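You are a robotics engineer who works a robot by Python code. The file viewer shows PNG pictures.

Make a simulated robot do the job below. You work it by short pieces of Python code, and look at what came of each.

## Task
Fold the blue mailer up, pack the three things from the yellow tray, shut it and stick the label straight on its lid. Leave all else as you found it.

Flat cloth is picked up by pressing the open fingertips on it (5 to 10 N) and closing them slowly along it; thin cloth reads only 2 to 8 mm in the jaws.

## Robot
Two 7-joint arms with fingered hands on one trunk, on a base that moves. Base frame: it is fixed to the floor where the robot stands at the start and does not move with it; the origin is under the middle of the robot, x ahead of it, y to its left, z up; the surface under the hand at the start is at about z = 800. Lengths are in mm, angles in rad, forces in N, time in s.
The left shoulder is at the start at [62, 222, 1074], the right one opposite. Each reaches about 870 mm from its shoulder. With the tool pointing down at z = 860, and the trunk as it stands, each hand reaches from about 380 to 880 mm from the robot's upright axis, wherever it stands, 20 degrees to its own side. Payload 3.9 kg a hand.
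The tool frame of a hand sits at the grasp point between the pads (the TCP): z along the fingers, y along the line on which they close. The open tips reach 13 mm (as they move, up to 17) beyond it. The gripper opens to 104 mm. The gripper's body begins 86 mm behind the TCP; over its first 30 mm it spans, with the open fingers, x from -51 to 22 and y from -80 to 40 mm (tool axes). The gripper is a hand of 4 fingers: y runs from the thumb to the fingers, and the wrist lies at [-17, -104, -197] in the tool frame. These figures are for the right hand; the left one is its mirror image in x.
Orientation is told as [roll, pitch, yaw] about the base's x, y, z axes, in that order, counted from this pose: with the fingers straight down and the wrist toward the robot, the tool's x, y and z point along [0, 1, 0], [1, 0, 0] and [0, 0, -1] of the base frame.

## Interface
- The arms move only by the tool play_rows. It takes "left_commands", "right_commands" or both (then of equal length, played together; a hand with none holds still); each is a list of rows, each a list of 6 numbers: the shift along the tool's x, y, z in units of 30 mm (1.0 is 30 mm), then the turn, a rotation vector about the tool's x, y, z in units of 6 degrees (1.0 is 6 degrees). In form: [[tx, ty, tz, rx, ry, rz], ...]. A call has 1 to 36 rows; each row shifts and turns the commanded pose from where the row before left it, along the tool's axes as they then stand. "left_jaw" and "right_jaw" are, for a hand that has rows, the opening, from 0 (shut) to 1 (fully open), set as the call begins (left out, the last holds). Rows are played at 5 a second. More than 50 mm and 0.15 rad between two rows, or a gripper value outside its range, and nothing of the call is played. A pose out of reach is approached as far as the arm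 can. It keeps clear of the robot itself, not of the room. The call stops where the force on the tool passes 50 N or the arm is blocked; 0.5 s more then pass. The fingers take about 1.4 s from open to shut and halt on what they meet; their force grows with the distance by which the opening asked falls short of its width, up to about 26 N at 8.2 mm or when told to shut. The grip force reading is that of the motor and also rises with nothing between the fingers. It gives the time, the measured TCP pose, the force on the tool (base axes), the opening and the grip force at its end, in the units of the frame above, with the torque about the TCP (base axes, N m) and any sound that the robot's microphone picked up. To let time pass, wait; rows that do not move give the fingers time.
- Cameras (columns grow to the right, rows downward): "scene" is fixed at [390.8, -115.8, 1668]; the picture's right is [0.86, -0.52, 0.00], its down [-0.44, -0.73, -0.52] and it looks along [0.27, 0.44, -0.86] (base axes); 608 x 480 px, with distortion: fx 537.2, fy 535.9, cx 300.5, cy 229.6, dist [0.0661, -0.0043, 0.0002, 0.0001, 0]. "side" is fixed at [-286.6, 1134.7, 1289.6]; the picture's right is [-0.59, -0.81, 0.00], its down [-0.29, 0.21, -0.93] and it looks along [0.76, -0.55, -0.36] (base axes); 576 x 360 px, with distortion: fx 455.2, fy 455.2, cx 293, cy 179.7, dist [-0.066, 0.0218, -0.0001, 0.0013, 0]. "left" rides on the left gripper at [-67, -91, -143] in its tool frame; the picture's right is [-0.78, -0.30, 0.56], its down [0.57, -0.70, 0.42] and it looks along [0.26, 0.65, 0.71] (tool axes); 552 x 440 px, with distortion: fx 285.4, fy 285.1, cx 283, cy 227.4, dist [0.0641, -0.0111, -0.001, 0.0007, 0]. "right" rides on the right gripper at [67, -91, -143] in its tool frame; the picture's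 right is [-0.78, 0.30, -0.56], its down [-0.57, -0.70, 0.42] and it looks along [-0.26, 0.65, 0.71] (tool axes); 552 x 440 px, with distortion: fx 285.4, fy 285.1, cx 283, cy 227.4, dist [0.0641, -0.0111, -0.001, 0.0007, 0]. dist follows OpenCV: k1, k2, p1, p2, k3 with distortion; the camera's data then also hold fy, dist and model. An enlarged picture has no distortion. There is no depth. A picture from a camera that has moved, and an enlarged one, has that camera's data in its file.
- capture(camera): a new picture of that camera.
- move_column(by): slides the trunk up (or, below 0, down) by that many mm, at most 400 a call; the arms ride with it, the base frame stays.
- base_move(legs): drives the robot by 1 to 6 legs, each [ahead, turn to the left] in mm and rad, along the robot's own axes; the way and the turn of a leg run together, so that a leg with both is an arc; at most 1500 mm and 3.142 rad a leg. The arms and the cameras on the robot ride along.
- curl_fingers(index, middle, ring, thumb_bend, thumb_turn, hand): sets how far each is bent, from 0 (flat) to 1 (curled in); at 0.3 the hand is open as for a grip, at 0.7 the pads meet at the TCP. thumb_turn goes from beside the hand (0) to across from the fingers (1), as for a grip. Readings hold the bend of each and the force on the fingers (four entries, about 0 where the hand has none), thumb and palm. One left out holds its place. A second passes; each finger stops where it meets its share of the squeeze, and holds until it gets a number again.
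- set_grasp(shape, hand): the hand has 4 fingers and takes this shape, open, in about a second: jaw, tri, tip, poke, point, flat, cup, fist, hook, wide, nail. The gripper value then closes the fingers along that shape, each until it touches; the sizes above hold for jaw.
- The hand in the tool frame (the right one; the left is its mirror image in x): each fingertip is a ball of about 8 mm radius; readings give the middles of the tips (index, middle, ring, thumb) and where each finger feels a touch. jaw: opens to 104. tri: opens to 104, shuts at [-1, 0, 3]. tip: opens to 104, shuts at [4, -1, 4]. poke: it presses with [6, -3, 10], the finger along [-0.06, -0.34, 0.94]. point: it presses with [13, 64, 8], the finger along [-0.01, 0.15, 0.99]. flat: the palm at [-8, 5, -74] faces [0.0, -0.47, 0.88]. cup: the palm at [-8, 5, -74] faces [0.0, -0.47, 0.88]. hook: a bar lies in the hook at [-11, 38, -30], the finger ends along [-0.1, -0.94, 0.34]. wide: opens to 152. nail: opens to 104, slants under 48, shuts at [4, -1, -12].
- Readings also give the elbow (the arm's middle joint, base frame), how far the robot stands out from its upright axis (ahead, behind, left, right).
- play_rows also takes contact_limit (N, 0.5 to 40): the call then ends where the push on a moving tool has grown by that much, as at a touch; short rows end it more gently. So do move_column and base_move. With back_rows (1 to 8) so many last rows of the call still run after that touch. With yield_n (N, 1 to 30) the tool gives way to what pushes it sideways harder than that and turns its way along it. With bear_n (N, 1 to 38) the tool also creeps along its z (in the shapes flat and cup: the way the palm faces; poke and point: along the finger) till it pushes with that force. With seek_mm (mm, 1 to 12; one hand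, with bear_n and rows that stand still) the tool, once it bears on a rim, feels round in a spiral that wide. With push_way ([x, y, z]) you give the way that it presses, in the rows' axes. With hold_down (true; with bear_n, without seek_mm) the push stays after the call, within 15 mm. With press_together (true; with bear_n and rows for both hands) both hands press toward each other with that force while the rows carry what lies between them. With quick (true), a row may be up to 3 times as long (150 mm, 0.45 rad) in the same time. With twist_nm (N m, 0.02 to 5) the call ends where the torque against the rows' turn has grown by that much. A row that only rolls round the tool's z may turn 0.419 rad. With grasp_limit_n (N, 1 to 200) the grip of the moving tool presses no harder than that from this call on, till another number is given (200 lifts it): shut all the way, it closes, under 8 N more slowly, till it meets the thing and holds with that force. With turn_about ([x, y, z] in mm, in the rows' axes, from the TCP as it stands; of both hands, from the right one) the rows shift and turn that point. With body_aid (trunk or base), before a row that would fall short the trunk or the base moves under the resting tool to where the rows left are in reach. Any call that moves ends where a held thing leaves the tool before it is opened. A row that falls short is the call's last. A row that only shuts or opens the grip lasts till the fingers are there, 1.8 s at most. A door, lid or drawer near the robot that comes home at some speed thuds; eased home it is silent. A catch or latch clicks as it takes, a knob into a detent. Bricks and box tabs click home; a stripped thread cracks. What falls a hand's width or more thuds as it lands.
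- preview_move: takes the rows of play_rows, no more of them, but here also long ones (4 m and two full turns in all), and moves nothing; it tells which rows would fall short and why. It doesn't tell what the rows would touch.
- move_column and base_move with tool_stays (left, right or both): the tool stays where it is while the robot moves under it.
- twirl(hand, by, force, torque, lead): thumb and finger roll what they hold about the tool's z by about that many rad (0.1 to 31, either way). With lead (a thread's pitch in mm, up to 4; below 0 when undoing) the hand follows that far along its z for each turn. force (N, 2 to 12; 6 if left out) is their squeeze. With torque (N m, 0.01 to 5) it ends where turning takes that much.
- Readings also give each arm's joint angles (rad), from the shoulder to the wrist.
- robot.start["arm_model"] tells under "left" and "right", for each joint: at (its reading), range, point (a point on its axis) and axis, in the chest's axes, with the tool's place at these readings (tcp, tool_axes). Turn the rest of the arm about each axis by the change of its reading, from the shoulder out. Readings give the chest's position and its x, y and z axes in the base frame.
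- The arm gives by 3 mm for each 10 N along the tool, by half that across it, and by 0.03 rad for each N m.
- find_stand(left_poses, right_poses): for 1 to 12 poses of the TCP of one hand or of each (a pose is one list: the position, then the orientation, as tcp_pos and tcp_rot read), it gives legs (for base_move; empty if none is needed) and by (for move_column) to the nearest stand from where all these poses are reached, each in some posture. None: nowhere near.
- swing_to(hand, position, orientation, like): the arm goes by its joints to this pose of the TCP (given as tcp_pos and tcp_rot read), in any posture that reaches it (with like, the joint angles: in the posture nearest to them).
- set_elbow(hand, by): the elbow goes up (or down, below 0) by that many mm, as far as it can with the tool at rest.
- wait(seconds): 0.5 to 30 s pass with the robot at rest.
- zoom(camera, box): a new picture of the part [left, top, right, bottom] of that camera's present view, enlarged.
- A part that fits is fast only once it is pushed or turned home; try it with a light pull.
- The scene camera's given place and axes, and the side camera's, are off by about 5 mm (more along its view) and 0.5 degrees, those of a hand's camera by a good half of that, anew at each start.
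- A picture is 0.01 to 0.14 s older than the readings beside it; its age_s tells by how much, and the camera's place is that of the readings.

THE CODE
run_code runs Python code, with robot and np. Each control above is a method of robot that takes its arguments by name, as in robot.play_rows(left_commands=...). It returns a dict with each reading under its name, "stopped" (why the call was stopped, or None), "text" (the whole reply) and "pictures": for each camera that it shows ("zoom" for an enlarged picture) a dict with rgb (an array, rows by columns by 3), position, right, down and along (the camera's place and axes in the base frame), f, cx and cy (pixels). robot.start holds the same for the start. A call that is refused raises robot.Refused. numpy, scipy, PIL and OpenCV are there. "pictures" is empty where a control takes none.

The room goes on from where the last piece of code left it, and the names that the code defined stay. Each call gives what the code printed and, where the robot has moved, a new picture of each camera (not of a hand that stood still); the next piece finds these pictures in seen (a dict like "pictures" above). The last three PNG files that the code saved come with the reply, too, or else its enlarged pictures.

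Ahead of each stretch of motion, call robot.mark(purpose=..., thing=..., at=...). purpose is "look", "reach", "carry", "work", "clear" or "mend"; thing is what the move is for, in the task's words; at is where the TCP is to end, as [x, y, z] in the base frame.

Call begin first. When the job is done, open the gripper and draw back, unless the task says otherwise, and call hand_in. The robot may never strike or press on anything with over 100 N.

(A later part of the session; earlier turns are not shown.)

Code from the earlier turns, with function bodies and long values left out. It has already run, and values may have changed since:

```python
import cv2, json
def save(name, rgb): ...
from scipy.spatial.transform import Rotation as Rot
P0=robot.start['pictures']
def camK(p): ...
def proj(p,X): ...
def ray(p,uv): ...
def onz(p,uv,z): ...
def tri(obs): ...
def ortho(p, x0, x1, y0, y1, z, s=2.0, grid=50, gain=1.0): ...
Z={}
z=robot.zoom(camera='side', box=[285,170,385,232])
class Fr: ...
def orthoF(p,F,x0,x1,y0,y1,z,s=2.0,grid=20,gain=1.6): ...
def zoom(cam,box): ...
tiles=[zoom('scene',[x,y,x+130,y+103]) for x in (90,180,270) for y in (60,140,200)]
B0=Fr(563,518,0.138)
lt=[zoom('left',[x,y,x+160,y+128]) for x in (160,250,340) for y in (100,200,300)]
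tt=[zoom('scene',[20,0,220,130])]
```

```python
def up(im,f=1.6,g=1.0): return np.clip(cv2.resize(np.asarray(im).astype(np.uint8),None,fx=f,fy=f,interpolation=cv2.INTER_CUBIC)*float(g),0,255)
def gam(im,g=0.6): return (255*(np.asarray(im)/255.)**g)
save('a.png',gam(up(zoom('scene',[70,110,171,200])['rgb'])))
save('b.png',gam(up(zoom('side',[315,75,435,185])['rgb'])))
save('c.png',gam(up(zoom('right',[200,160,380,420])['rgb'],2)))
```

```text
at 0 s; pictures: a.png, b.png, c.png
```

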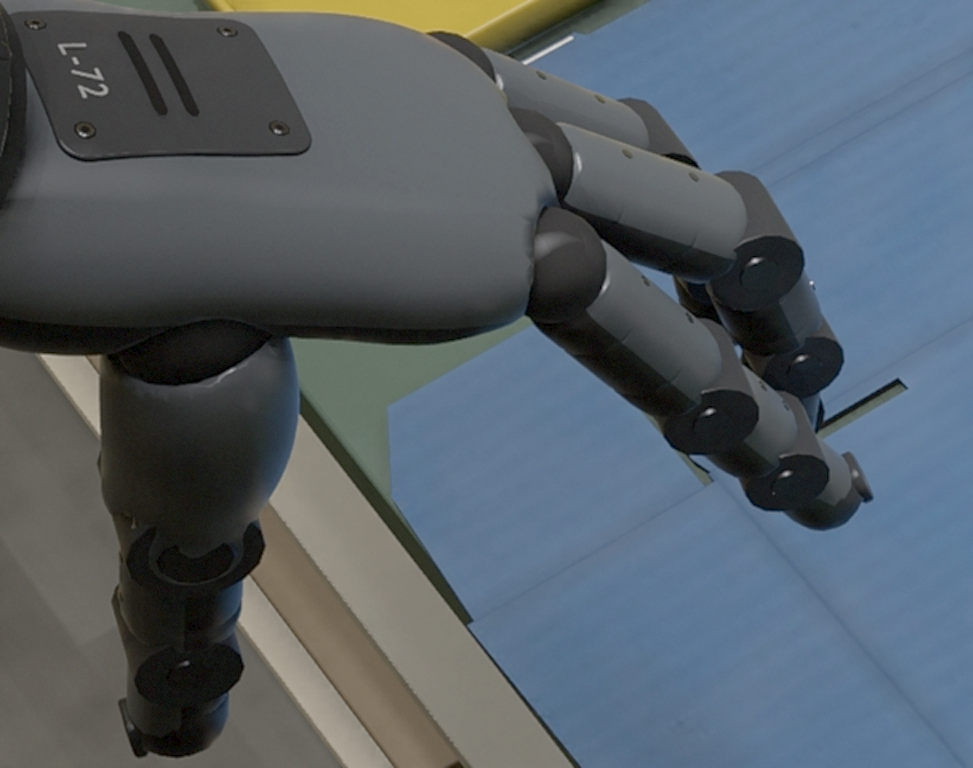

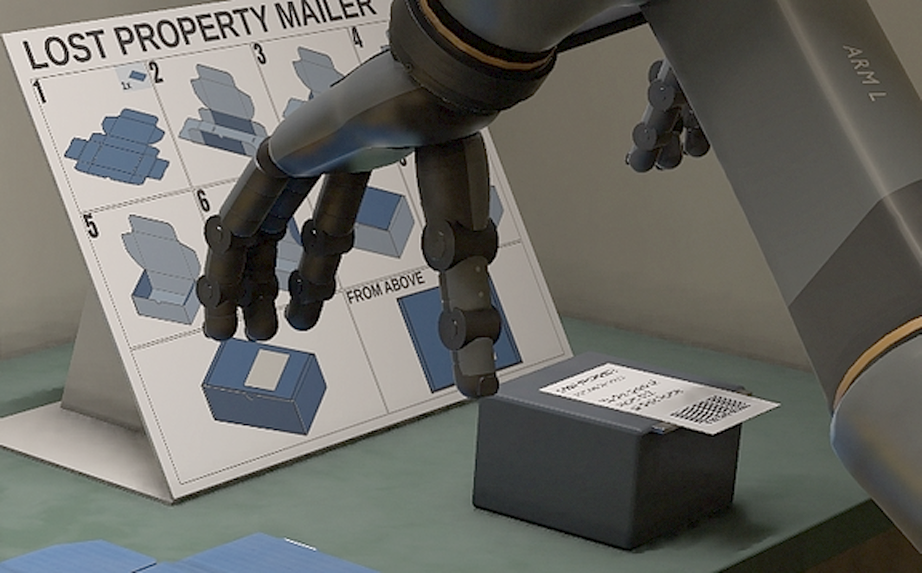

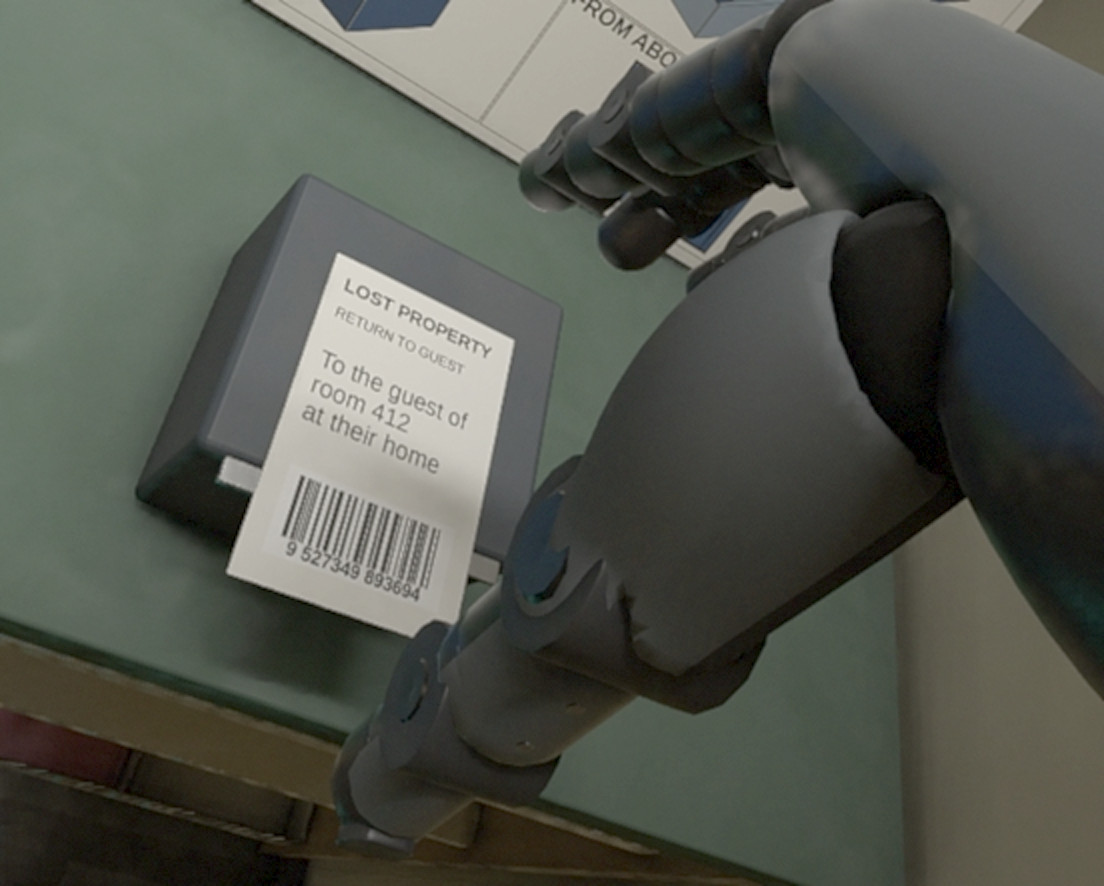

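```python
import time
R0=np.array([[0,1,0],[1,0,0],[0,0,-1.]]).T
def rpy2R(r): return Rot.from_euler('xyz',r).as_matrix()@R0
def R2rpy(R): return Rot.from_matrix(R@R0.T).as_euler('xyz')
S=robot.start
def pose(h,s=None):
    s=s or S
    return np.array(s[h+'_tcp_pos'],float), rpy2R(s[h+'_tcp_rot'])
zz=zoom('scene',[70,110,171,200])
pl,Rl=pose('left')
def on_toolx(p,uv,x):
    c,v=ray(p,np.array(uv)/1.6); c=(c-pl)@Rl; v=v[0]@Rl
    return c+v*(x-c[0])/v[0]
for n,uv,x in [('idx tip',(828,497),-12),('nail a',(868,499),-17),('nail b',(848,455),-8),('DIP',(786,482),-22),('PIP',(709,421),-23),('MCP',(565,265),-13),('mid DIP',(802,366),2),('mid PIP',(756,270),1),('mid MCP',(535,155),11),
               ('th tip',(183,718),0),('th nail',(137,755),-5),('th IP',(188,672),-10),('th MCP',(195,560),-12),('th base',(195,345),-5),('wrist low',(10,300),-15)]:
    print(n,on_toolx(zz,uv,x))
save('a.png',gam(up(zoom('scene',[0,50,200,210])['rgb'])))
save('b.png',gam(up(zoom('side',[320,0,576,260])['rgb'],2)))
```

```text
idx tip [-12.     61.462   8.684]
nail a [-17.     67.391   7.683]
nail b [-8.    68.007  5.062]
DIP [-22.     54.004 -11.856]
PIP [-23.     45.248 -35.875]
MCP [-13.     33.805 -73.647]
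mid DIP [  2.     67.065 -10.464]
mid PIP [  1.     64.98  -39.188]
mid MCP [ 11.     38.386 -74.722]
th tip [  0.    -55.712   6.77 ]
th nail [ -5.    -65.165   4.881]
th IP [-10.    -50.452 -15.481]
th MCP [-12.    -40.296 -42.717]
th base [ -5.    -24.214 -81.224]
wrist low [ -15.     -45.01  -115.509]
at 0 s; pictures: a.png, b.png
```

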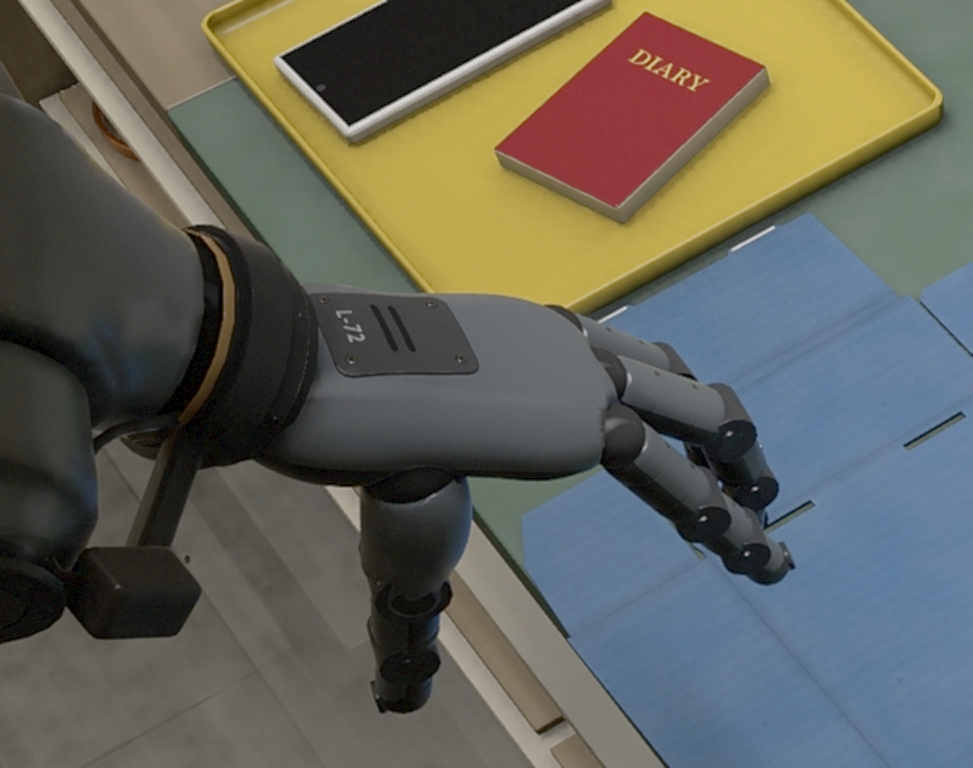

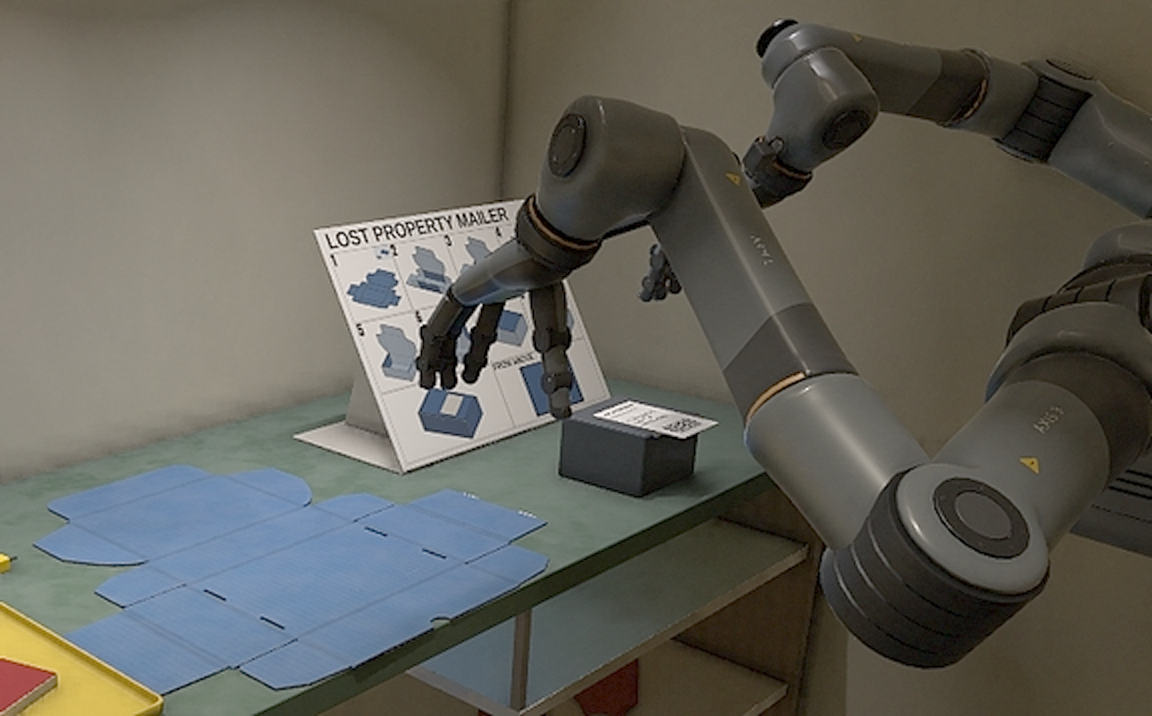

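```python
AM=robot.start['arm_model']
def fk(h,q):
    m=AM[h]; R=np.eye(3); t=np.zeros(3); pts=[]; axs=[]
    for i in range(7):
        a=np.array(m['axis'][i]); a/=np.linalg.norm(a); p=np.array(m['point'][i])
        pts.append(R@p+t); axs.append(R@a)
        Ri=Rot.from_rotvec(a*(q[i]-m['at'][i])).as_matrix()
        t=R@(p-Ri@p)+t; R=R@Ri
    return R@np.array(m['tcp'])+t, R@np.array(m['tool_axes']).T, np.array(pts), np.array(axs)
def ik(h,p,R,q0,it=80,center=0.02):
    q=np.array(q0,float); rg=np.array(AM[h]['range']); mid=rg.mean(1); half=(rg[:,1]-rg[:,0])/2
    for k in range(it):
        pp,RR,pts,axs=fk(h,q)
        e=np.r_[(p-pp)/300,Rot.from_matrix(R@RR.T).as_rotvec()]
        J=np.vstack([np.cross(axs,pp-pts).T/300,axs.T])
        Ji=J.T@np.linalg.inv(J@J.T+1e-3*np.eye(6))
        n=np.linalg.norm(e); 
        dq=Ji@(e*min(1,0.3/max(n,1e-9)))+(np.eye(7)-Ji@J)@(-((q-mid)/half)**3*center*(5 if k<it-10 else 0))
        q=np.clip(q+dq,rg[:,0]+0.02,rg[:,1]-0.02)
    pp,RR,pts,axs=fk(h,q)
    return q,np.linalg.norm(p-pp),np.linalg.norm(Rot.from_matrix(R@RR.T).as_rotvec()),pts
def ori(yaw=0,pitch=0,roll=0):
    # degrees; pitch>0: fingers swing forward (wrist lower); roll about the hand's forward axis; yaw>0 to the left
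    return Rot.from_euler('z',yaw,degrees=True).as_matrix()@Rot.from_euler('y',-pitch,degrees=True).as_matrix()@Rot.from_euler('x',roll,degrees=True).as_matrix()@R0
qL=S['left_joint angles']; qR=S['right_joint angles']
tests=[('L front wall low','left',(-125,40,790),(-45,10),(-12,100,-20)),
('L front wall high','left',(-50,40,850),(-45,0),(-12,100,-20)),
('L lid nail','left',(295,96,800),(-80,15),(0,-20,0)),
('L lid nail idx','left',(342,50,800),(0,-15),(0,20,0)),
('L back ear','left',(85,150,840),(-90,0),(-12,100,-20)),
('L roll top','left',(0,110,930),(-90,0),(0,60,0)),
('L roll in','left',(0,96,820),(-90,0),(0,0,0)),
('R hold','right',(0,-40,803),(30,0),(0,0,10)),
('R roll in','right',(0,-96,820),(90,0),(0,0,0)),
('R roll top','right',(0,-110,930),(90,0),(0,60,0))]
for D,H in [(540,1072),(540,1200),(540,1300)]:
    print(D,H)
    for n,h,p,(y,pt),tp in tests:
        R=ori(y,pt); P=np.array(p)+[D,0,-H]-R@np.array(tp)
        q,e,er,pts=ik(h,P,R,qL if h=='left' else qR)
        print('  %-18s'%n,np.round(q,2),'%.0f %.2f'%(e,er),'elbow',np.round(pts[3]+[0,0,H]))
```

```text
540 1072
  L front wall low   [-0.29  1.18 -0.56  2.49  0.37 -0.75  0.39] 73 0.14 elbow [ 31. 484. 950.]
  L front wall high  [ 0.36  1.29 -0.6   2.49  0.95 -1.05  0.48] 27 0.06 elbow [161. 490. 997.]
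  L lid nail         [-1.13  2.55  1.41  0.05  2.84 -1.99 -2.75] 672 1.38 elbow [ 238.  393. 1223.]
  L lid nail idx     [-1.13  2.55  1.02  1.05  2.   -0.66  0.85] 487 0.83 elbow [ 239.  399. 1213.]
  L back ear         [ 0.95  0.89 -0.63  1.21  1.77 -1.51 -1.19] 0 0.00 elbow [ 304.  397. 1002.]
  L roll top         [ 0.93  1.16 -0.58  1.84  1.94 -1.42 -0.74] 0 0.00 elbow [ 262.  449. 1045.]
  L roll in          [ 0.85  0.96 -0.76  1.85  1.68 -1.24 -0.7 ] 0 0.00 elbow [280. 417. 989.]
  R hold             [ 1.5   1.08 -1.57  1.83 -1.92  0.75 -2.38] 0 0.00 elbow [ 317. -395. 1130.]
  R roll in          [ 0.85  0.77 -0.66  1.32 -1.5   1.38 -2.98] 49 1.25 elbow [ 301. -377.  962.]
  R roll top         [ 0.9   0.86 -0.42  1.32 -1.47  1.66 -2.98] 48 1.24 elbow [ 299. -398.  992.]
540 1200
  L front wall low   [-0.3   0.93 -0.75  2.26  0.22 -0.55  0.23] 0 0.00 elbow [  12.  440. 1016.]
  L front wall high  [ 0.21  1.11 -0.84  2.33  0.59 -0.88  0.41] 0 0.00 elbow [ 138.  469. 1060.]
  L lid nail         [ 2.95  0.16  0.31  0.05  2.57 -1.99 -2.98] 1275 2.88 elbow [ 102.   96. 1505.]
  L lid nail idx     [ 1.33 -0.38 -1.3   0.05  1.83 -1.03 -0.3 ] 406 0.93 elbow [ 292.   35. 1114.]
  L back ear         [ 0.84  0.68 -0.6   0.97  1.61 -1.42 -1.4 ] 0 0.00 elbow [ 306.  358. 1077.]
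  L roll top         [ 0.71  1.05 -0.65  1.81  1.75 -1.28 -0.87] 0 0.00 elbow [ 247.  443. 1113.]
  L roll in          [ 0.68  0.8  -0.82  1.68  1.51 -1.13 -0.86] 0 0.00 elbow [ 264.  393. 1055.]
  R hold             [ 1.37  0.89 -1.71  1.68 -2.22  0.59 -2.17] 0 0.00 elbow [ 341. -364. 1204.]
  R roll in          [ 0.77  0.65 -0.78  1.08 -1.5   1.2  -2.98] 58 1.50 elbow [ 294. -352. 1053.]
  R roll top         [ 0.76  0.83 -0.56  1.25 -1.48  1.45 -2.98] 55 1.43 elbow [ 280. -398. 1082.]
540 1300
  L front wall low   [-0.3   0.72 -0.77  1.93  0.28 -0.39  0.01] 0 0.00 elbow [   4.  395. 1075.]
  L front wall high  [ 0.1   0.91 -0.89  2.07  0.45 -0.74  0.28] 0 0.00 elbow [ 115.  436. 1107.]
  L lid nail         [ 2.95 -0.38 -0.93  0.05  0.34  1.2   1.45] 1321 1.62 elbow [  97.  -43. 1479.]
  L lid nail idx     [ 1.05  0.32 -1.56  0.96  1.38 -0.7   0.65] 292 0.40 elbow [ 338.  239. 1164.]
  L back ear         [ 1.01  0.4  -0.63  0.29  1.6  -1.32 -1.8 ] 9 0.00 elbow [ 345.  270. 1185.]
  L roll top         [ 0.6   0.92 -0.7   1.68  1.61 -1.2  -1.  ] 0 0.00 elbow [ 239.  423. 1166.]
  L roll in          [ 0.59  0.63 -0.84  1.42  1.42 -1.06 -1.06] 0 0.00 elbow [ 255.  356. 1113.]
  R hold             [ 1.18  0.72 -1.71  1.45 -2.42  0.49 -2.1 ] 0 0.00 elbow [ 343. -339. 1236.]
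  R roll in          [ 0.8   0.43 -0.83  0.6  -1.44  1.11 -2.98] 71 1.84 elbow [ 305. -293. 1131.]
  R roll top         [ 0.72  0.73 -0.66  1.04 -1.49  1.31 -2.98] 63 1.63 elbow [ 279. -377. 1156.]
at 0 s; pictures: none, as the robot has not moved
```

```python
LOG=[]
def upd(r,show=True):
    global S
    S=r; LOG.append(r)
    if show: brief(r)
    return r
def brief(r=None,F=None):
    r=r or S; F=F or B
    print('t',r['time_s'],'stopped:',r['stopped'])
    for h in ('left','right'):
        if h+'_tcp_pos' not in r: continue
        p,R=pose(h,r)
        print(' ',h[0].upper(),'box',np.round(F.l(p),1),'rpy',np.round(np.degrees(R2rpy(F.R.T@R)),1),'F',np.round(np.array(r[h+'_wrist_force'])@F.R,1),'w',r.get(h+'_grip_width'),'ff',r.get(h+'_finger forces'))
B0=Fr(561,517,0.132); B=B0
tgt=B0.w([-560,-10,0]); x0,y0,h0=S['robot x, y, heading']
a=np.arctan2(tgt[1]-y0,tgt[0]-x0); d=np.hypot(tgt[1]-y0,tgt[0]-x0)
print(tgt,a,d)
robot.mark(purpose='reach',thing='blue mailer',at=[float(v) for v in B0.w([-63,84,1023])])
r=upd(robot.base_move(legs=[[0,float(a-h0)],[float(d),0],[0,float(0.138-a)]]))
print(r['text'])
```

```text
[  7.188 433.381   0.   ] 1.5515111400117956 434.96235306848297
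t 10.2 stopped: None
  L box [-150.3  438.5 1007.5] rpy [ 0.1 -0.1  0. ] F [-0.3 -0.1 -0.3] w 103.9 ff [0.0, 0.0, 0.0, 0.0, 0.0, 0.0]
  R box [ -65.2   86.1 1023.3] rpy [ 0.1  0.  -0.1] F [0.9 0.7 0.2] w 103.5 ff [0.1, 0.1, 0.0, 0.0, 0.1, 0.0]
time_s: 10.2
left_tcp_pos: [354.3, 931.9, 1007.5]
left_tcp_rot: [0.001, -0.001, 0.132]
left_wrist_force: [-0.3, -0.1, -0.3]
left_moment: [0.0, 0.0, -0.01]
left_grip_width: 103.9
left_finger_force: 0.0
left_shape: jaw
left_bend: [0.3, 0.3, 0.3, 0.3, 0.98]
left_finger forces: [0.0, 0.0, 0.0, 0.0, 0.0, 0.0]
left_fingertips: [[-12.0, 58.3, 3.2], [12.0, 59.3, 4.0], [34.6, 60.4, -0.1], [0.1, -60.3, 1.5]]
left_joint angles: [-0.424, 1.236, 0.923, 2.306, 1.433, -1.531, 0.37]
left_elbow: [-43.2, 934.8, 1006.3]
right_tcp_pos: [485.0, 593.8, 1023.3]
right_tcp_rot: [0.001, 0.0, 0.131]
right_wrist_force: [0.8, 0.8, 0.2]
right_moment: [-0.01, 0.04, -0.01]
right_grip_width: 103.5
right_finger_force: 0.0
right_shape: jaw
right_bend: [0.3, 0.3, 0.3, 0.3, 0.98]
right_finger forces: [0.1, 0.1, 0.0, 0.0, 0.1, 0.0]
right_fingertips: [[13.0, 59.5, 3.2], [-10.7, 59.5, 4.3], [-34.5, 60.3, 0.7], [-0.2, -60.1, 1.7]]
right_joint angles: [1.85, 0.663, -1.218, 1.637, -1.834, 1.567, -1.778]
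right_elbow: [391.1, 222.0, 1202.8]
trunk travel left (down, up): [-525.0, 415.0]
robot x, y, heading: [9.1, 434.6, 0.131]
stands out: [574.0, 243.0, 568.0, 321.0]
chest position: [4.4, 435.4, 1071.4]
chest axes: [[0.9914, 0.1305, -0.0002], [-0.1305, 0.9914, -0.0001], [0.0001, 0.0001, 1.0]]
at 10 s; pictures: scene, right, left, side
```

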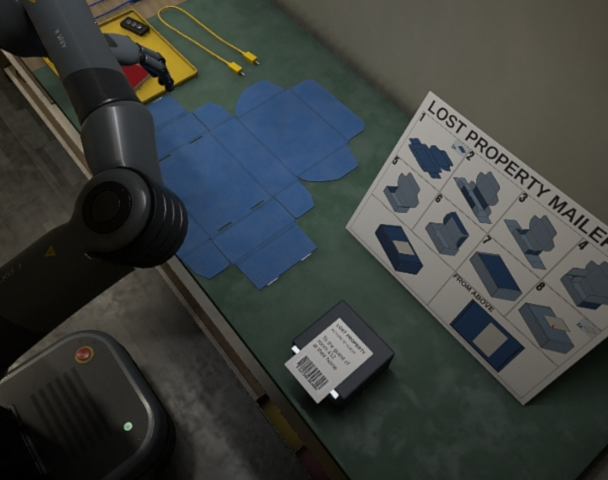

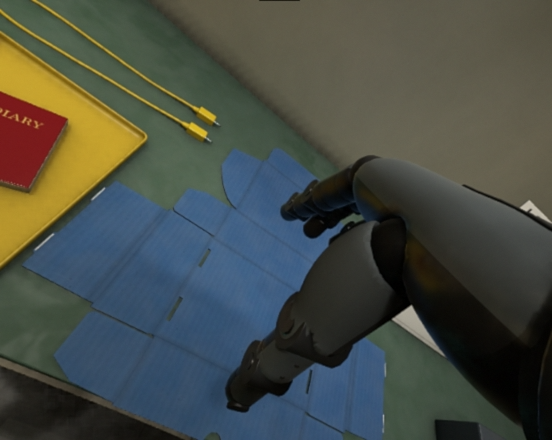

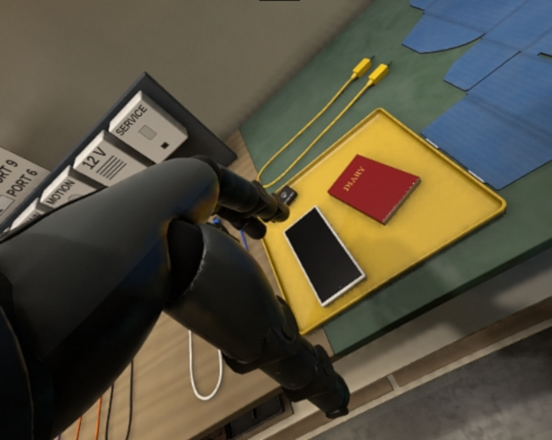

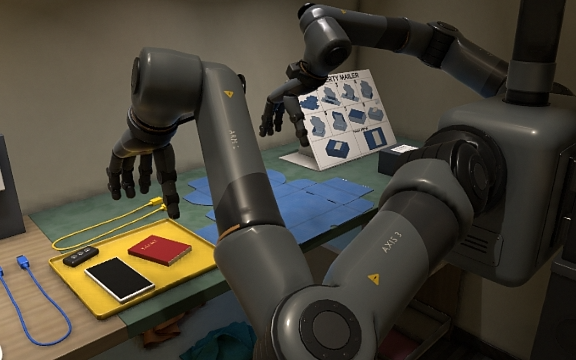

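```python
P1=dict(seen); S1=S
rt1=[zoom('right',[x,y,x+160,y+128]) for x in (10,120,240) for y in (130,220,312)]
lt1=[zoom('left',[x,y,x+160,y+128]) for x in (250,390) for y in (0,100,210)]
sc_lab=zoom('scene',[275,290,415,420]); sc_r=zoom('scene',[180,190,330,310])
save('a.png',orthoF(rt1,B0,-160,360,-280,280,803,2.2,gain=1.7))
save('b.png',orthoF(lt1,B0,-160,360,50,610,803,2.2,gain=1.3))
save('c.png',gam(up(sc_lab['rgb'])))
```

```text
at 10 s; pictures: a.png, b.png, c.png
```

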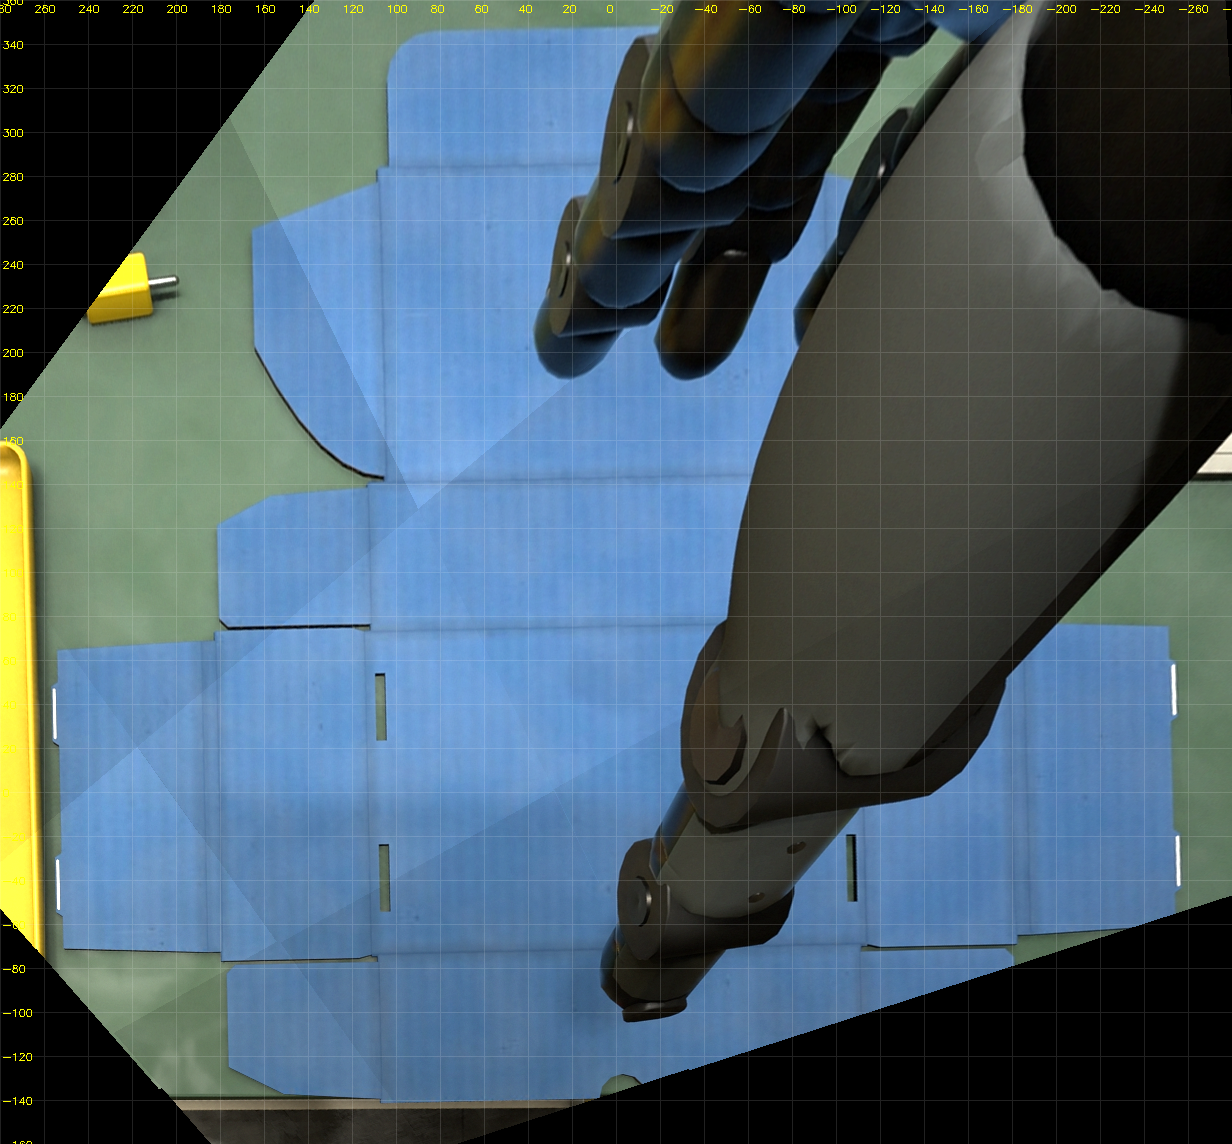

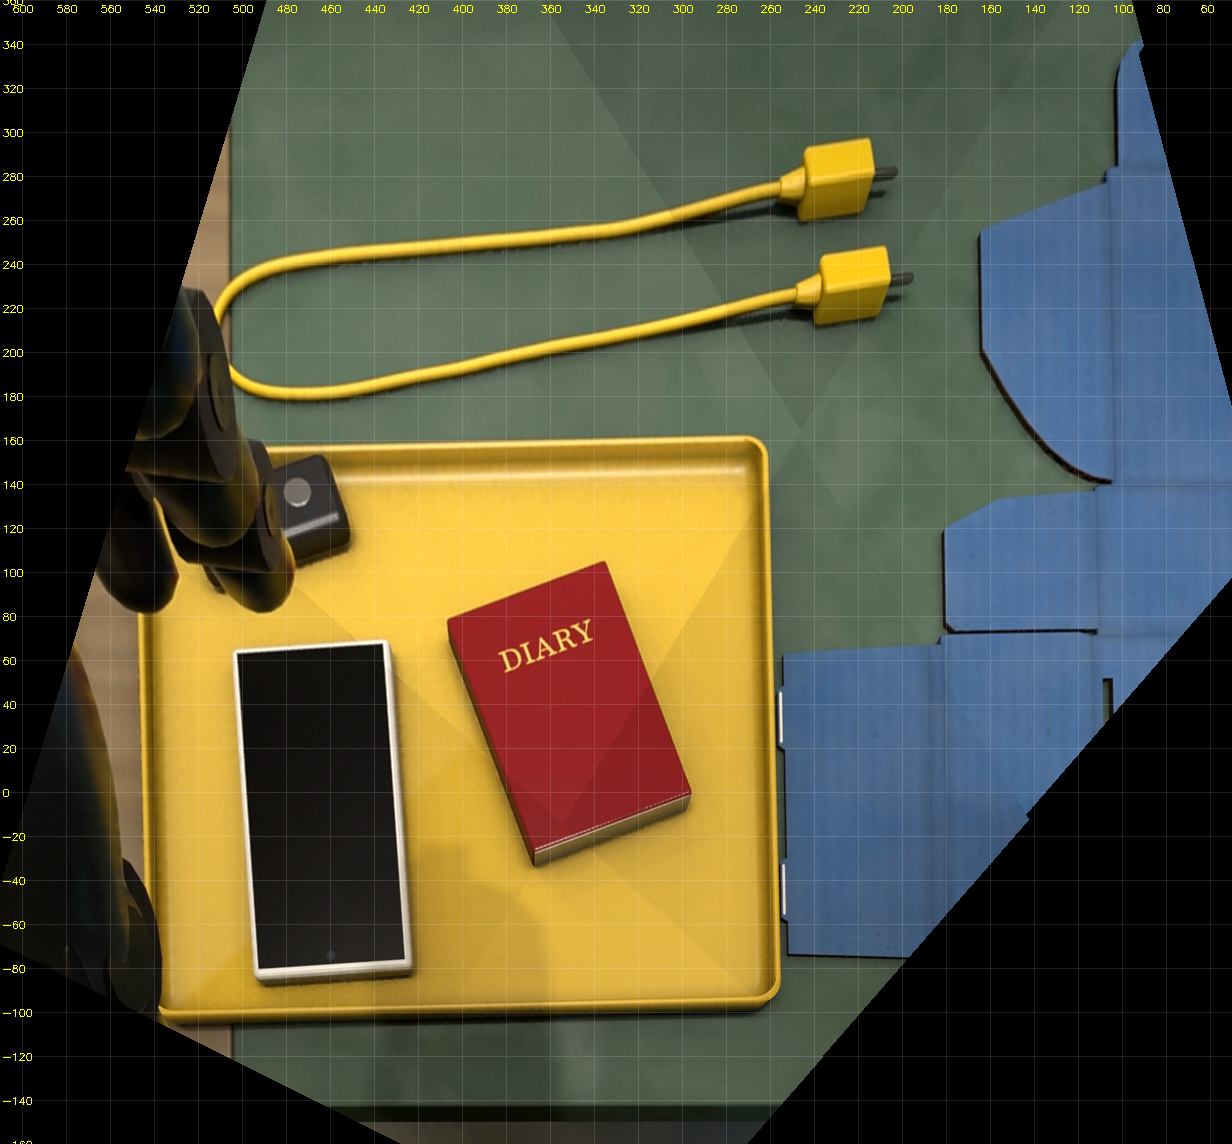

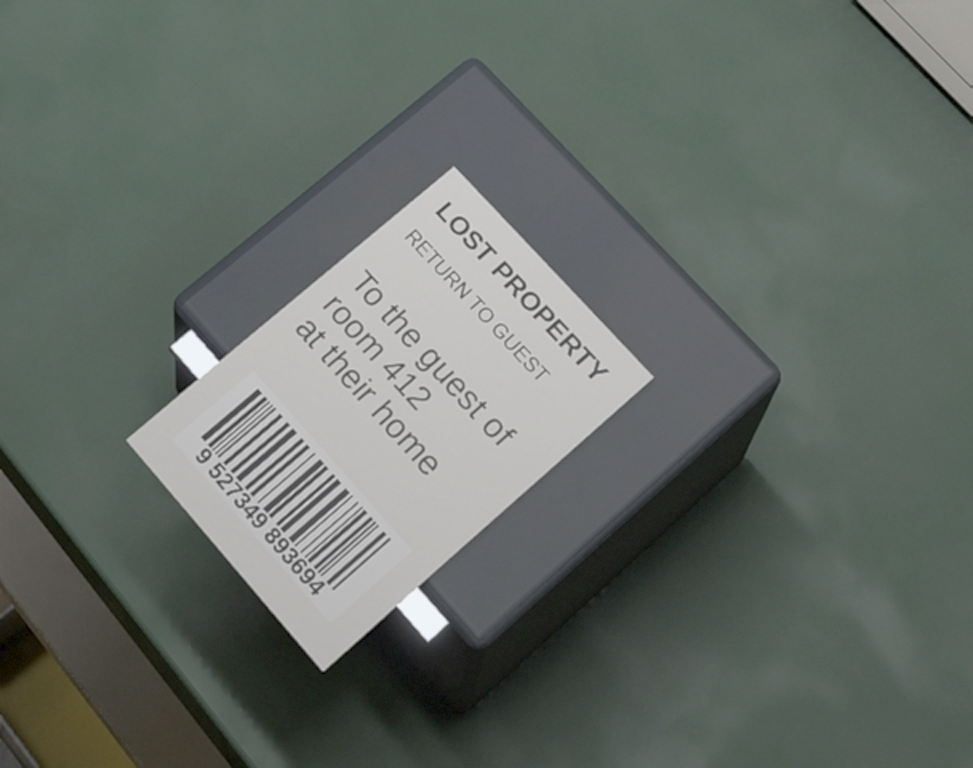

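```python
from scipy.optimize import least_squares
Fa=Fr(563,518,0.138); Fb=Fr(561,517,0.132); Fw=Fr(0,0,0)
OBS=[]  # (cam, pic, uv, feature, side, sigma_mm)
def add_ortho(cam,pic,F,x1,y1,s,d,sig=0.6):
    for (n,sd),(c,r) in d.items():
        W=F.w([x1-(r+.5)/s,y1-(c+.5)/s,803]); OBS.append((cam,pic,proj(pic,W),n,sd,sig))
add_ortho('scene',P0['scene'],Fa,360,280,2.2,{('sb',1):(384,709),('sb',-1):(846.5,704.5),('sf',-1):(848.5,874),('wb',1):(63.5,649),('wb',-1):(1166,638.5),('df',1):(263,235),('df',-1):(961,228),('dn',1):(264.5,351),('dn',-1):(962,345),('eb',1):(223,528),('eb',-1):(1005,521),('ef',1):(228,1064),('no',0):(619,1076)})
add_ortho('left',P0['left'],Fa,360,280,2.2,{('sb',-1):(854,713),('sf',-1):(856.5,884.5),('wb',-1):(1176,645),('wf',-1):(1179,944),('wb',1):(62,659),('wf',1):(68,959),('df',-1):(966,227.5),('dn',-1):(967.5,346),('eb',-1):(1011,524),('ef',-1):(1018,1069),('ef',1):(231,1079),('no',0):(625,1090)})
add_ortho('right',P1['right'],Fb,360,280,2.2,{('sb',1):(381,707),('sf',1):(385,878),('sf',-1):(851.5,868),('wb',1):(58,650.5),('wf',1):(65,948),('wb',-1):(1168,627),('df',1):(252,230),('dn',1):(255,348),('eb',1):(217,525),('ef',1):(229,1067),('no',0):(623,1074)})
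add_ortho('left',P1['left'],Fb,360,610,2.2,{('wb',1):(784,654),('wf',1):(788,954),('df',1):(981,231),('dn',1):(984,348),('eb',1):(945,529)})
add_ortho('right',P0['right'],Fw,1000,550,1.6,{('wb',-1):(438,534),('wf',-1):(471,748),('df',-1):(244,255),('dn',-1):(258,343),('eb',-1):(308,462)},0.9)
for box,d in [([180,160,276,220],{('df',1):(26,384),('dn',1):(138,441),('eb',1):(257,560),('df',-1):(928,96)}),
              ([200,200,310,268],{('eb',1):(46,138),('sb',1):(445,149),('sf',1):(636,241),('ef',1):(644,457)}),
              ([285,170,385,232],{('wb',-1):(505,72),('wf',-1):(867,193),('sb',-1):(243,225),('sf',-1):(454,305),('ef',-1):(873,322),('eb',-1):(207,86)})]:
    zp=zoom('side',box)
    for (n,sd),uv in d.items(): OBS.append(('side',zp,(np.array(uv)+.5)/1.7-.5,n,sd,0.6))
FE=dict(sb=(38,105),sf=(-38,105),wb=(68,252),wf=(-68,252),df=(255,159),dn=(202,159),eb=(122,177),ef=(-122,177),no=(-129,0))
CAL={c:np.zeros(6) for c in ('scene','side','left','right')}
def fix(p,cam,c=None):
    c=CAL[cam] if c is None else c
    if p.get('fixed'): return p
    R=np.array([p['right'],p['down'],p['along']],float); q=dict(p)
    q['position']=np.array(p['position'],float)+c[:3]@R
    R2=Rot.from_rotvec(c[3:]).as_matrix().T@R
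    q['right'],q['down'],q['along']=R2; q['fixed']=True
    return q
EXTRA=[]  # (cam,pic,uv,Xworld,sig)
cams=list(CAL); names=list(FE)
def unpack(x): return {c:x[6*i:6*i+6] for i,c in enumerate(cams)}, x[24:28], {n:x[28+2*i:30+2*i] for i,n in enumerate(names)}
def rayerr(p,uv,X):
    c,v=ray(p,uv); d=X-c; e=d-v[0]*(d@v[0]); R=camK(p)[2]; return (R@e)
ZT=[803,1.5]
def res(x):
    C,b,fe=unpack(x); F=Fr(*b[:3]); out=[]
    for cam,pic,uv,n,sd,sig in OBS:
        out+=list(rayerr(fix(pic,cam,C[cam]),uv,F.w([fe[n][0],fe[n][1]*sd,b[3]]))/sig)
    for cam,pic,uv,X,sig in EXTRA: out+=list(rayerr(fix(pic,cam,C[cam]),uv,X)/sig)
    for c in cams:
        k=1 if c in('scene','side') else 0.55
        out+=list(C[c][:3]/(np.array([3,3,6])*k))+list(C[c][3:]/(0.006*k))
    out+=[(b[3]-ZT[0])/ZT[1],(fe['sb'][0]+fe['sf'][0])*10,fe['no'][1],(fe['wb'][0]+fe['wf'][0])*3]
    return np.array(out)
def solve():
    global CAL,B0,FEo
    x0=np.r_[np.zeros(24),561,517,0.132,803,np.array([FE[n] for n in names],float).ravel()]
    s=least_squares(res,x0,x_scale=np.r_[np.tile([1,1,1,.002,.002,.002],4),1,1,.002,1,np.ones(2*len(names))])
    C,b,FEo=unpack(s.x); CAL=C; B0=Fr(*b[:3])
    print('box',b,'rms',np.sqrt(np.mean(s.fun**2))); 
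    for c in cams: print(c,C[c][:3],np.degrees(C[c][3:]))
    print(FEo); return s
s=solve(); B=B0
```

```text
box [560.945 516.355   0.148 802.739] rms 0.4252620445147064
scene [  0.341   3.036 -13.575] [ 0.018  0.046 -0.099]
side [2.624 4.957 1.611] [-0.163  0.062  0.002]
left [-1.99  -1.364  1.144] [-0.062  0.086  0.182]
right [-1.081 -0.216 -2.161] [-0.207  0.15   0.164]
{'sb': array([ 39.027, 106.563]), 'sf': array([-39.023, 106.579]), 'wb': array([ 67.961, 253.507]), 'wf': array([-68.006, 253.4  ]), 'df': array([257.881, 160.617]), 'dn': array([204.265, 160.48 ]), 'eb': array([123.278, 179.626]), 'ef': array([-123.706,  179.509]), 'no': array([-130.902,    0.   ])}
at 10 s; pictures: 060_zoom.png, 061_zoom.png, 062_zoom.png
```

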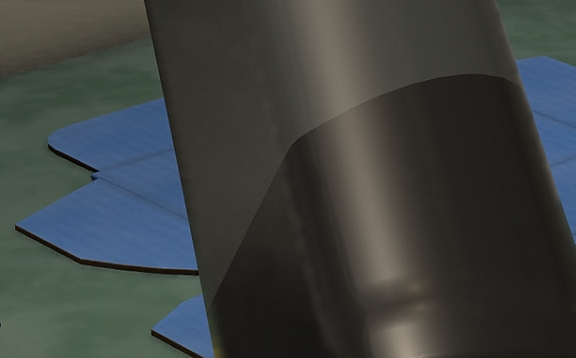

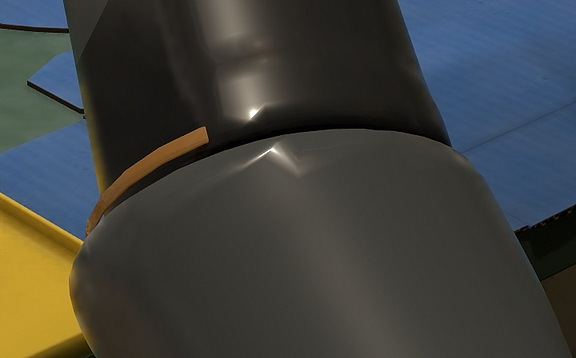

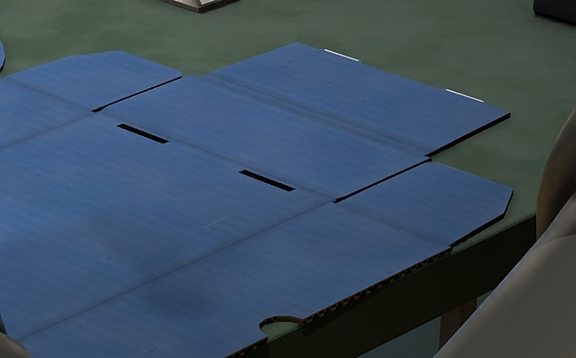

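```python
def Z_(cam,box): return fix(zoom(cam,box),cam)
def CAP(cam): return fix(robot.capture(camera=cam)['pictures'][cam],cam)
ZM=801.5
DM=dict(hu=73.3,hv=113.3,wall=68,ear=110.2,eart=179.6,lid=143,lv=102.3,dust=160.6,tuck=61.5,tv=97,ow=68,rs=6.7,iw=65.4)
def hinge(T,p,ax,deg):
    R=Rot.from_rotvec(np.array(ax,float)*np.radians(deg)).as_matrix(); M=np.eye(4); M[:3,:3]=R; p=np.array([p[0],p[1],ZM]); M[:3,3]=p-R@p; return T@M
ANG=dict(f=0,b=0,l=0,t=0,efL=0,efR=0,ebL=0,ebR=0,dL=0,dR=0,oL=0,oR=0,rL=0,rR=0,iL=0,iR=0)
def panels(A=None):
    a=dict(ANG); a.update(A or {}); d=DM; I=np.eye(4); P={}
    hu,hv,w=d['hu'],d['hv'],d['wall']; e=d['ear']; u1=hu+w; u2=u1+d['lid']; u3=u2+d['tuck']
    P['base']=(I,[(-hu,-hv),(-hu,hv),(hu,hv),(hu,-hv)])
    Tf=hinge(I,(-hu,0),(0,1,0),a['f']); P['f']=(Tf,[(-hu,-e),(-hu,e),(-u1,e),(-u1,10),(-131,5),(-131,-5),(-u1,-10),(-u1,-e)])
    Tb=hinge(I,(hu,0),(0,-1,0),a['b']); P['b']=(Tb,[(hu,-e),(hu,e),(u1,e),(u1,-e)])
    Tl=hinge(Tb,(u1,0),(0,-1,0),a['l']); P['l']=(Tl,[(u1,-d['lv']),(u1,d['lv']),(u2,d['lv']),(u2,-d['lv'])])
    Tt=hinge(Tl,(u2,0),(0,-1,0),a['t']); tv=d['tv']; P['t']=(Tt,[(u2,-tv),(u2,tv),(u3-20,tv),(u3-6,tv-6),(u3,tv-20),(u3,-tv+20),(u3-6,-tv+6),(u3-20,-tv)])
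    for s,n in((1,'L'),(-1,'R')):
        ear=[(76.8,e),(76.8,176.6),(79.8,179.6),(123.4,179.6),(135.7,155),(138.7,e)]
        P['ef'+n]=(hinge(Tf,(0,s*e),(s,0,0),a['ef'+n]),[(-u,s*v) for u,v in ear])
        P['eb'+n]=(hinge(Tb,(0,s*e),(s,0,0),a['eb'+n]),[(u,s*v) for u,v in ear])
        P['d'+n]=(hinge(Tl,(0,s*d['lv']),(s,0,0),a['d'+n]),[(u,s*v) for u,v in [(144,d['lv']),(146,112),(151,122),(160,132),(174,143),(204.3,160.6),(257.9,160.6),(278,d['lv'])]])
        To=hinge(I,(0,s*hv),(s,0,0),a['o'+n]); v1=hv+d['ow']; v2=v1+d['rs']; v3=v2+d['iw']
        P['o'+n]=(To,[(-74.8,s*hv),(-74.8,s*v1),(74.8,s*v1),(74.8,s*hv)])
        Tr=hinge(To,(0,s*v1),(s,0,0),a['r'+n]); P['r'+n]=(Tr,[(-71,s*v1),(-71,s*v2),(71,s*v2),(71,s*v1)])
        Ti=hinge(Tr,(0,s*v2),(s,0,0),a['i'+n]); P['i'+n]=(Ti,[(u,s*v) for u,v in [(-71,v2),(-68,v3),(-53,v3),(-51,v3+3),(-27,v3+3),(-25,v3),(25,v3),(27,v3+3),(51,v3+3),(53,v3),(68,v3),(71,v2)]])
    return P
def ppt(name,uv,A=None,off=1.5):
    T=panels(A)[name][0]; uv=np.array(uv,float).reshape(-1,2)
    X=np.c_[uv,np.full(len(uv),ZM+off)]@T[:3,:3].T+T[:3,3]
    return X[0] if len(X)==1 else X
def overlay(p,A=None,F=None,f=1.6,g=0.7,only=None,tips=True,off=1.5,st=None):
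    F=F or B; st=st or S
    im=np.ascontiguousarray(gam(up(p['rgb'],f),g).astype(np.uint8))
    def px(X): return (proj(p,X)+.5)*f-.5
    for n,(T,pl) in panels(A).items():
        if only is not None and n not in only: continue
        X=F.w(np.c_[np.array(pl,float),np.full(len(pl),ZM+off)]@T[:3,:3].T+T[:3,3])
        for i in range(len(X)):
            L=px(np.linspace(X[i],X[(i+1)%len(X)],8))
            for a,b in zip(L[:-1],L[1:]):
                if abs(a).max()<5000 and abs(b).max()<5000: cv2.line(im,tuple((a*16).astype(int)),tuple((b*16).astype(int)),(255,255,0),1,cv2.LINE_AA,4)
    if tips:
        for h in('left','right'):
            pp,R=pose(h,st)
            for t in st[h+'_fingertips']:
                X=pp+R@np.array(t); c=px(X)
                if abs(c).max()<5000:
                    r=np.linalg.norm(px(X+8*np.array(p['right']))-c); cv2.circle(im,tuple((c*16).astype(int)),int(r*16),(255,60,60),1,cv2.LINE_AA,4)
    return im
im=orthoF([fix(t,'scene') for t in tiles],B0,-160,360,-280,280,802.8,2.2,grid=0)
for n,(T,pl) in panels().items():
    pts=np.array([[(280-v)*2.2-.5,(360-u)*2.2-.5] for u,v in pl]); cv2.polylines(im,[(pts*16).astype(np.int32)],True,(255,255,0),1,cv2.LINE_AA,4)
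save('a.png',im)
save('b.png',overlay(Z_('right',[200,180,400,420]),f=2))
save('c.png',overlay(Z_('left',[190,180,390,430]),f=2))
```

```text
at 10 s; pictures: a.png, b.png, c.png
```

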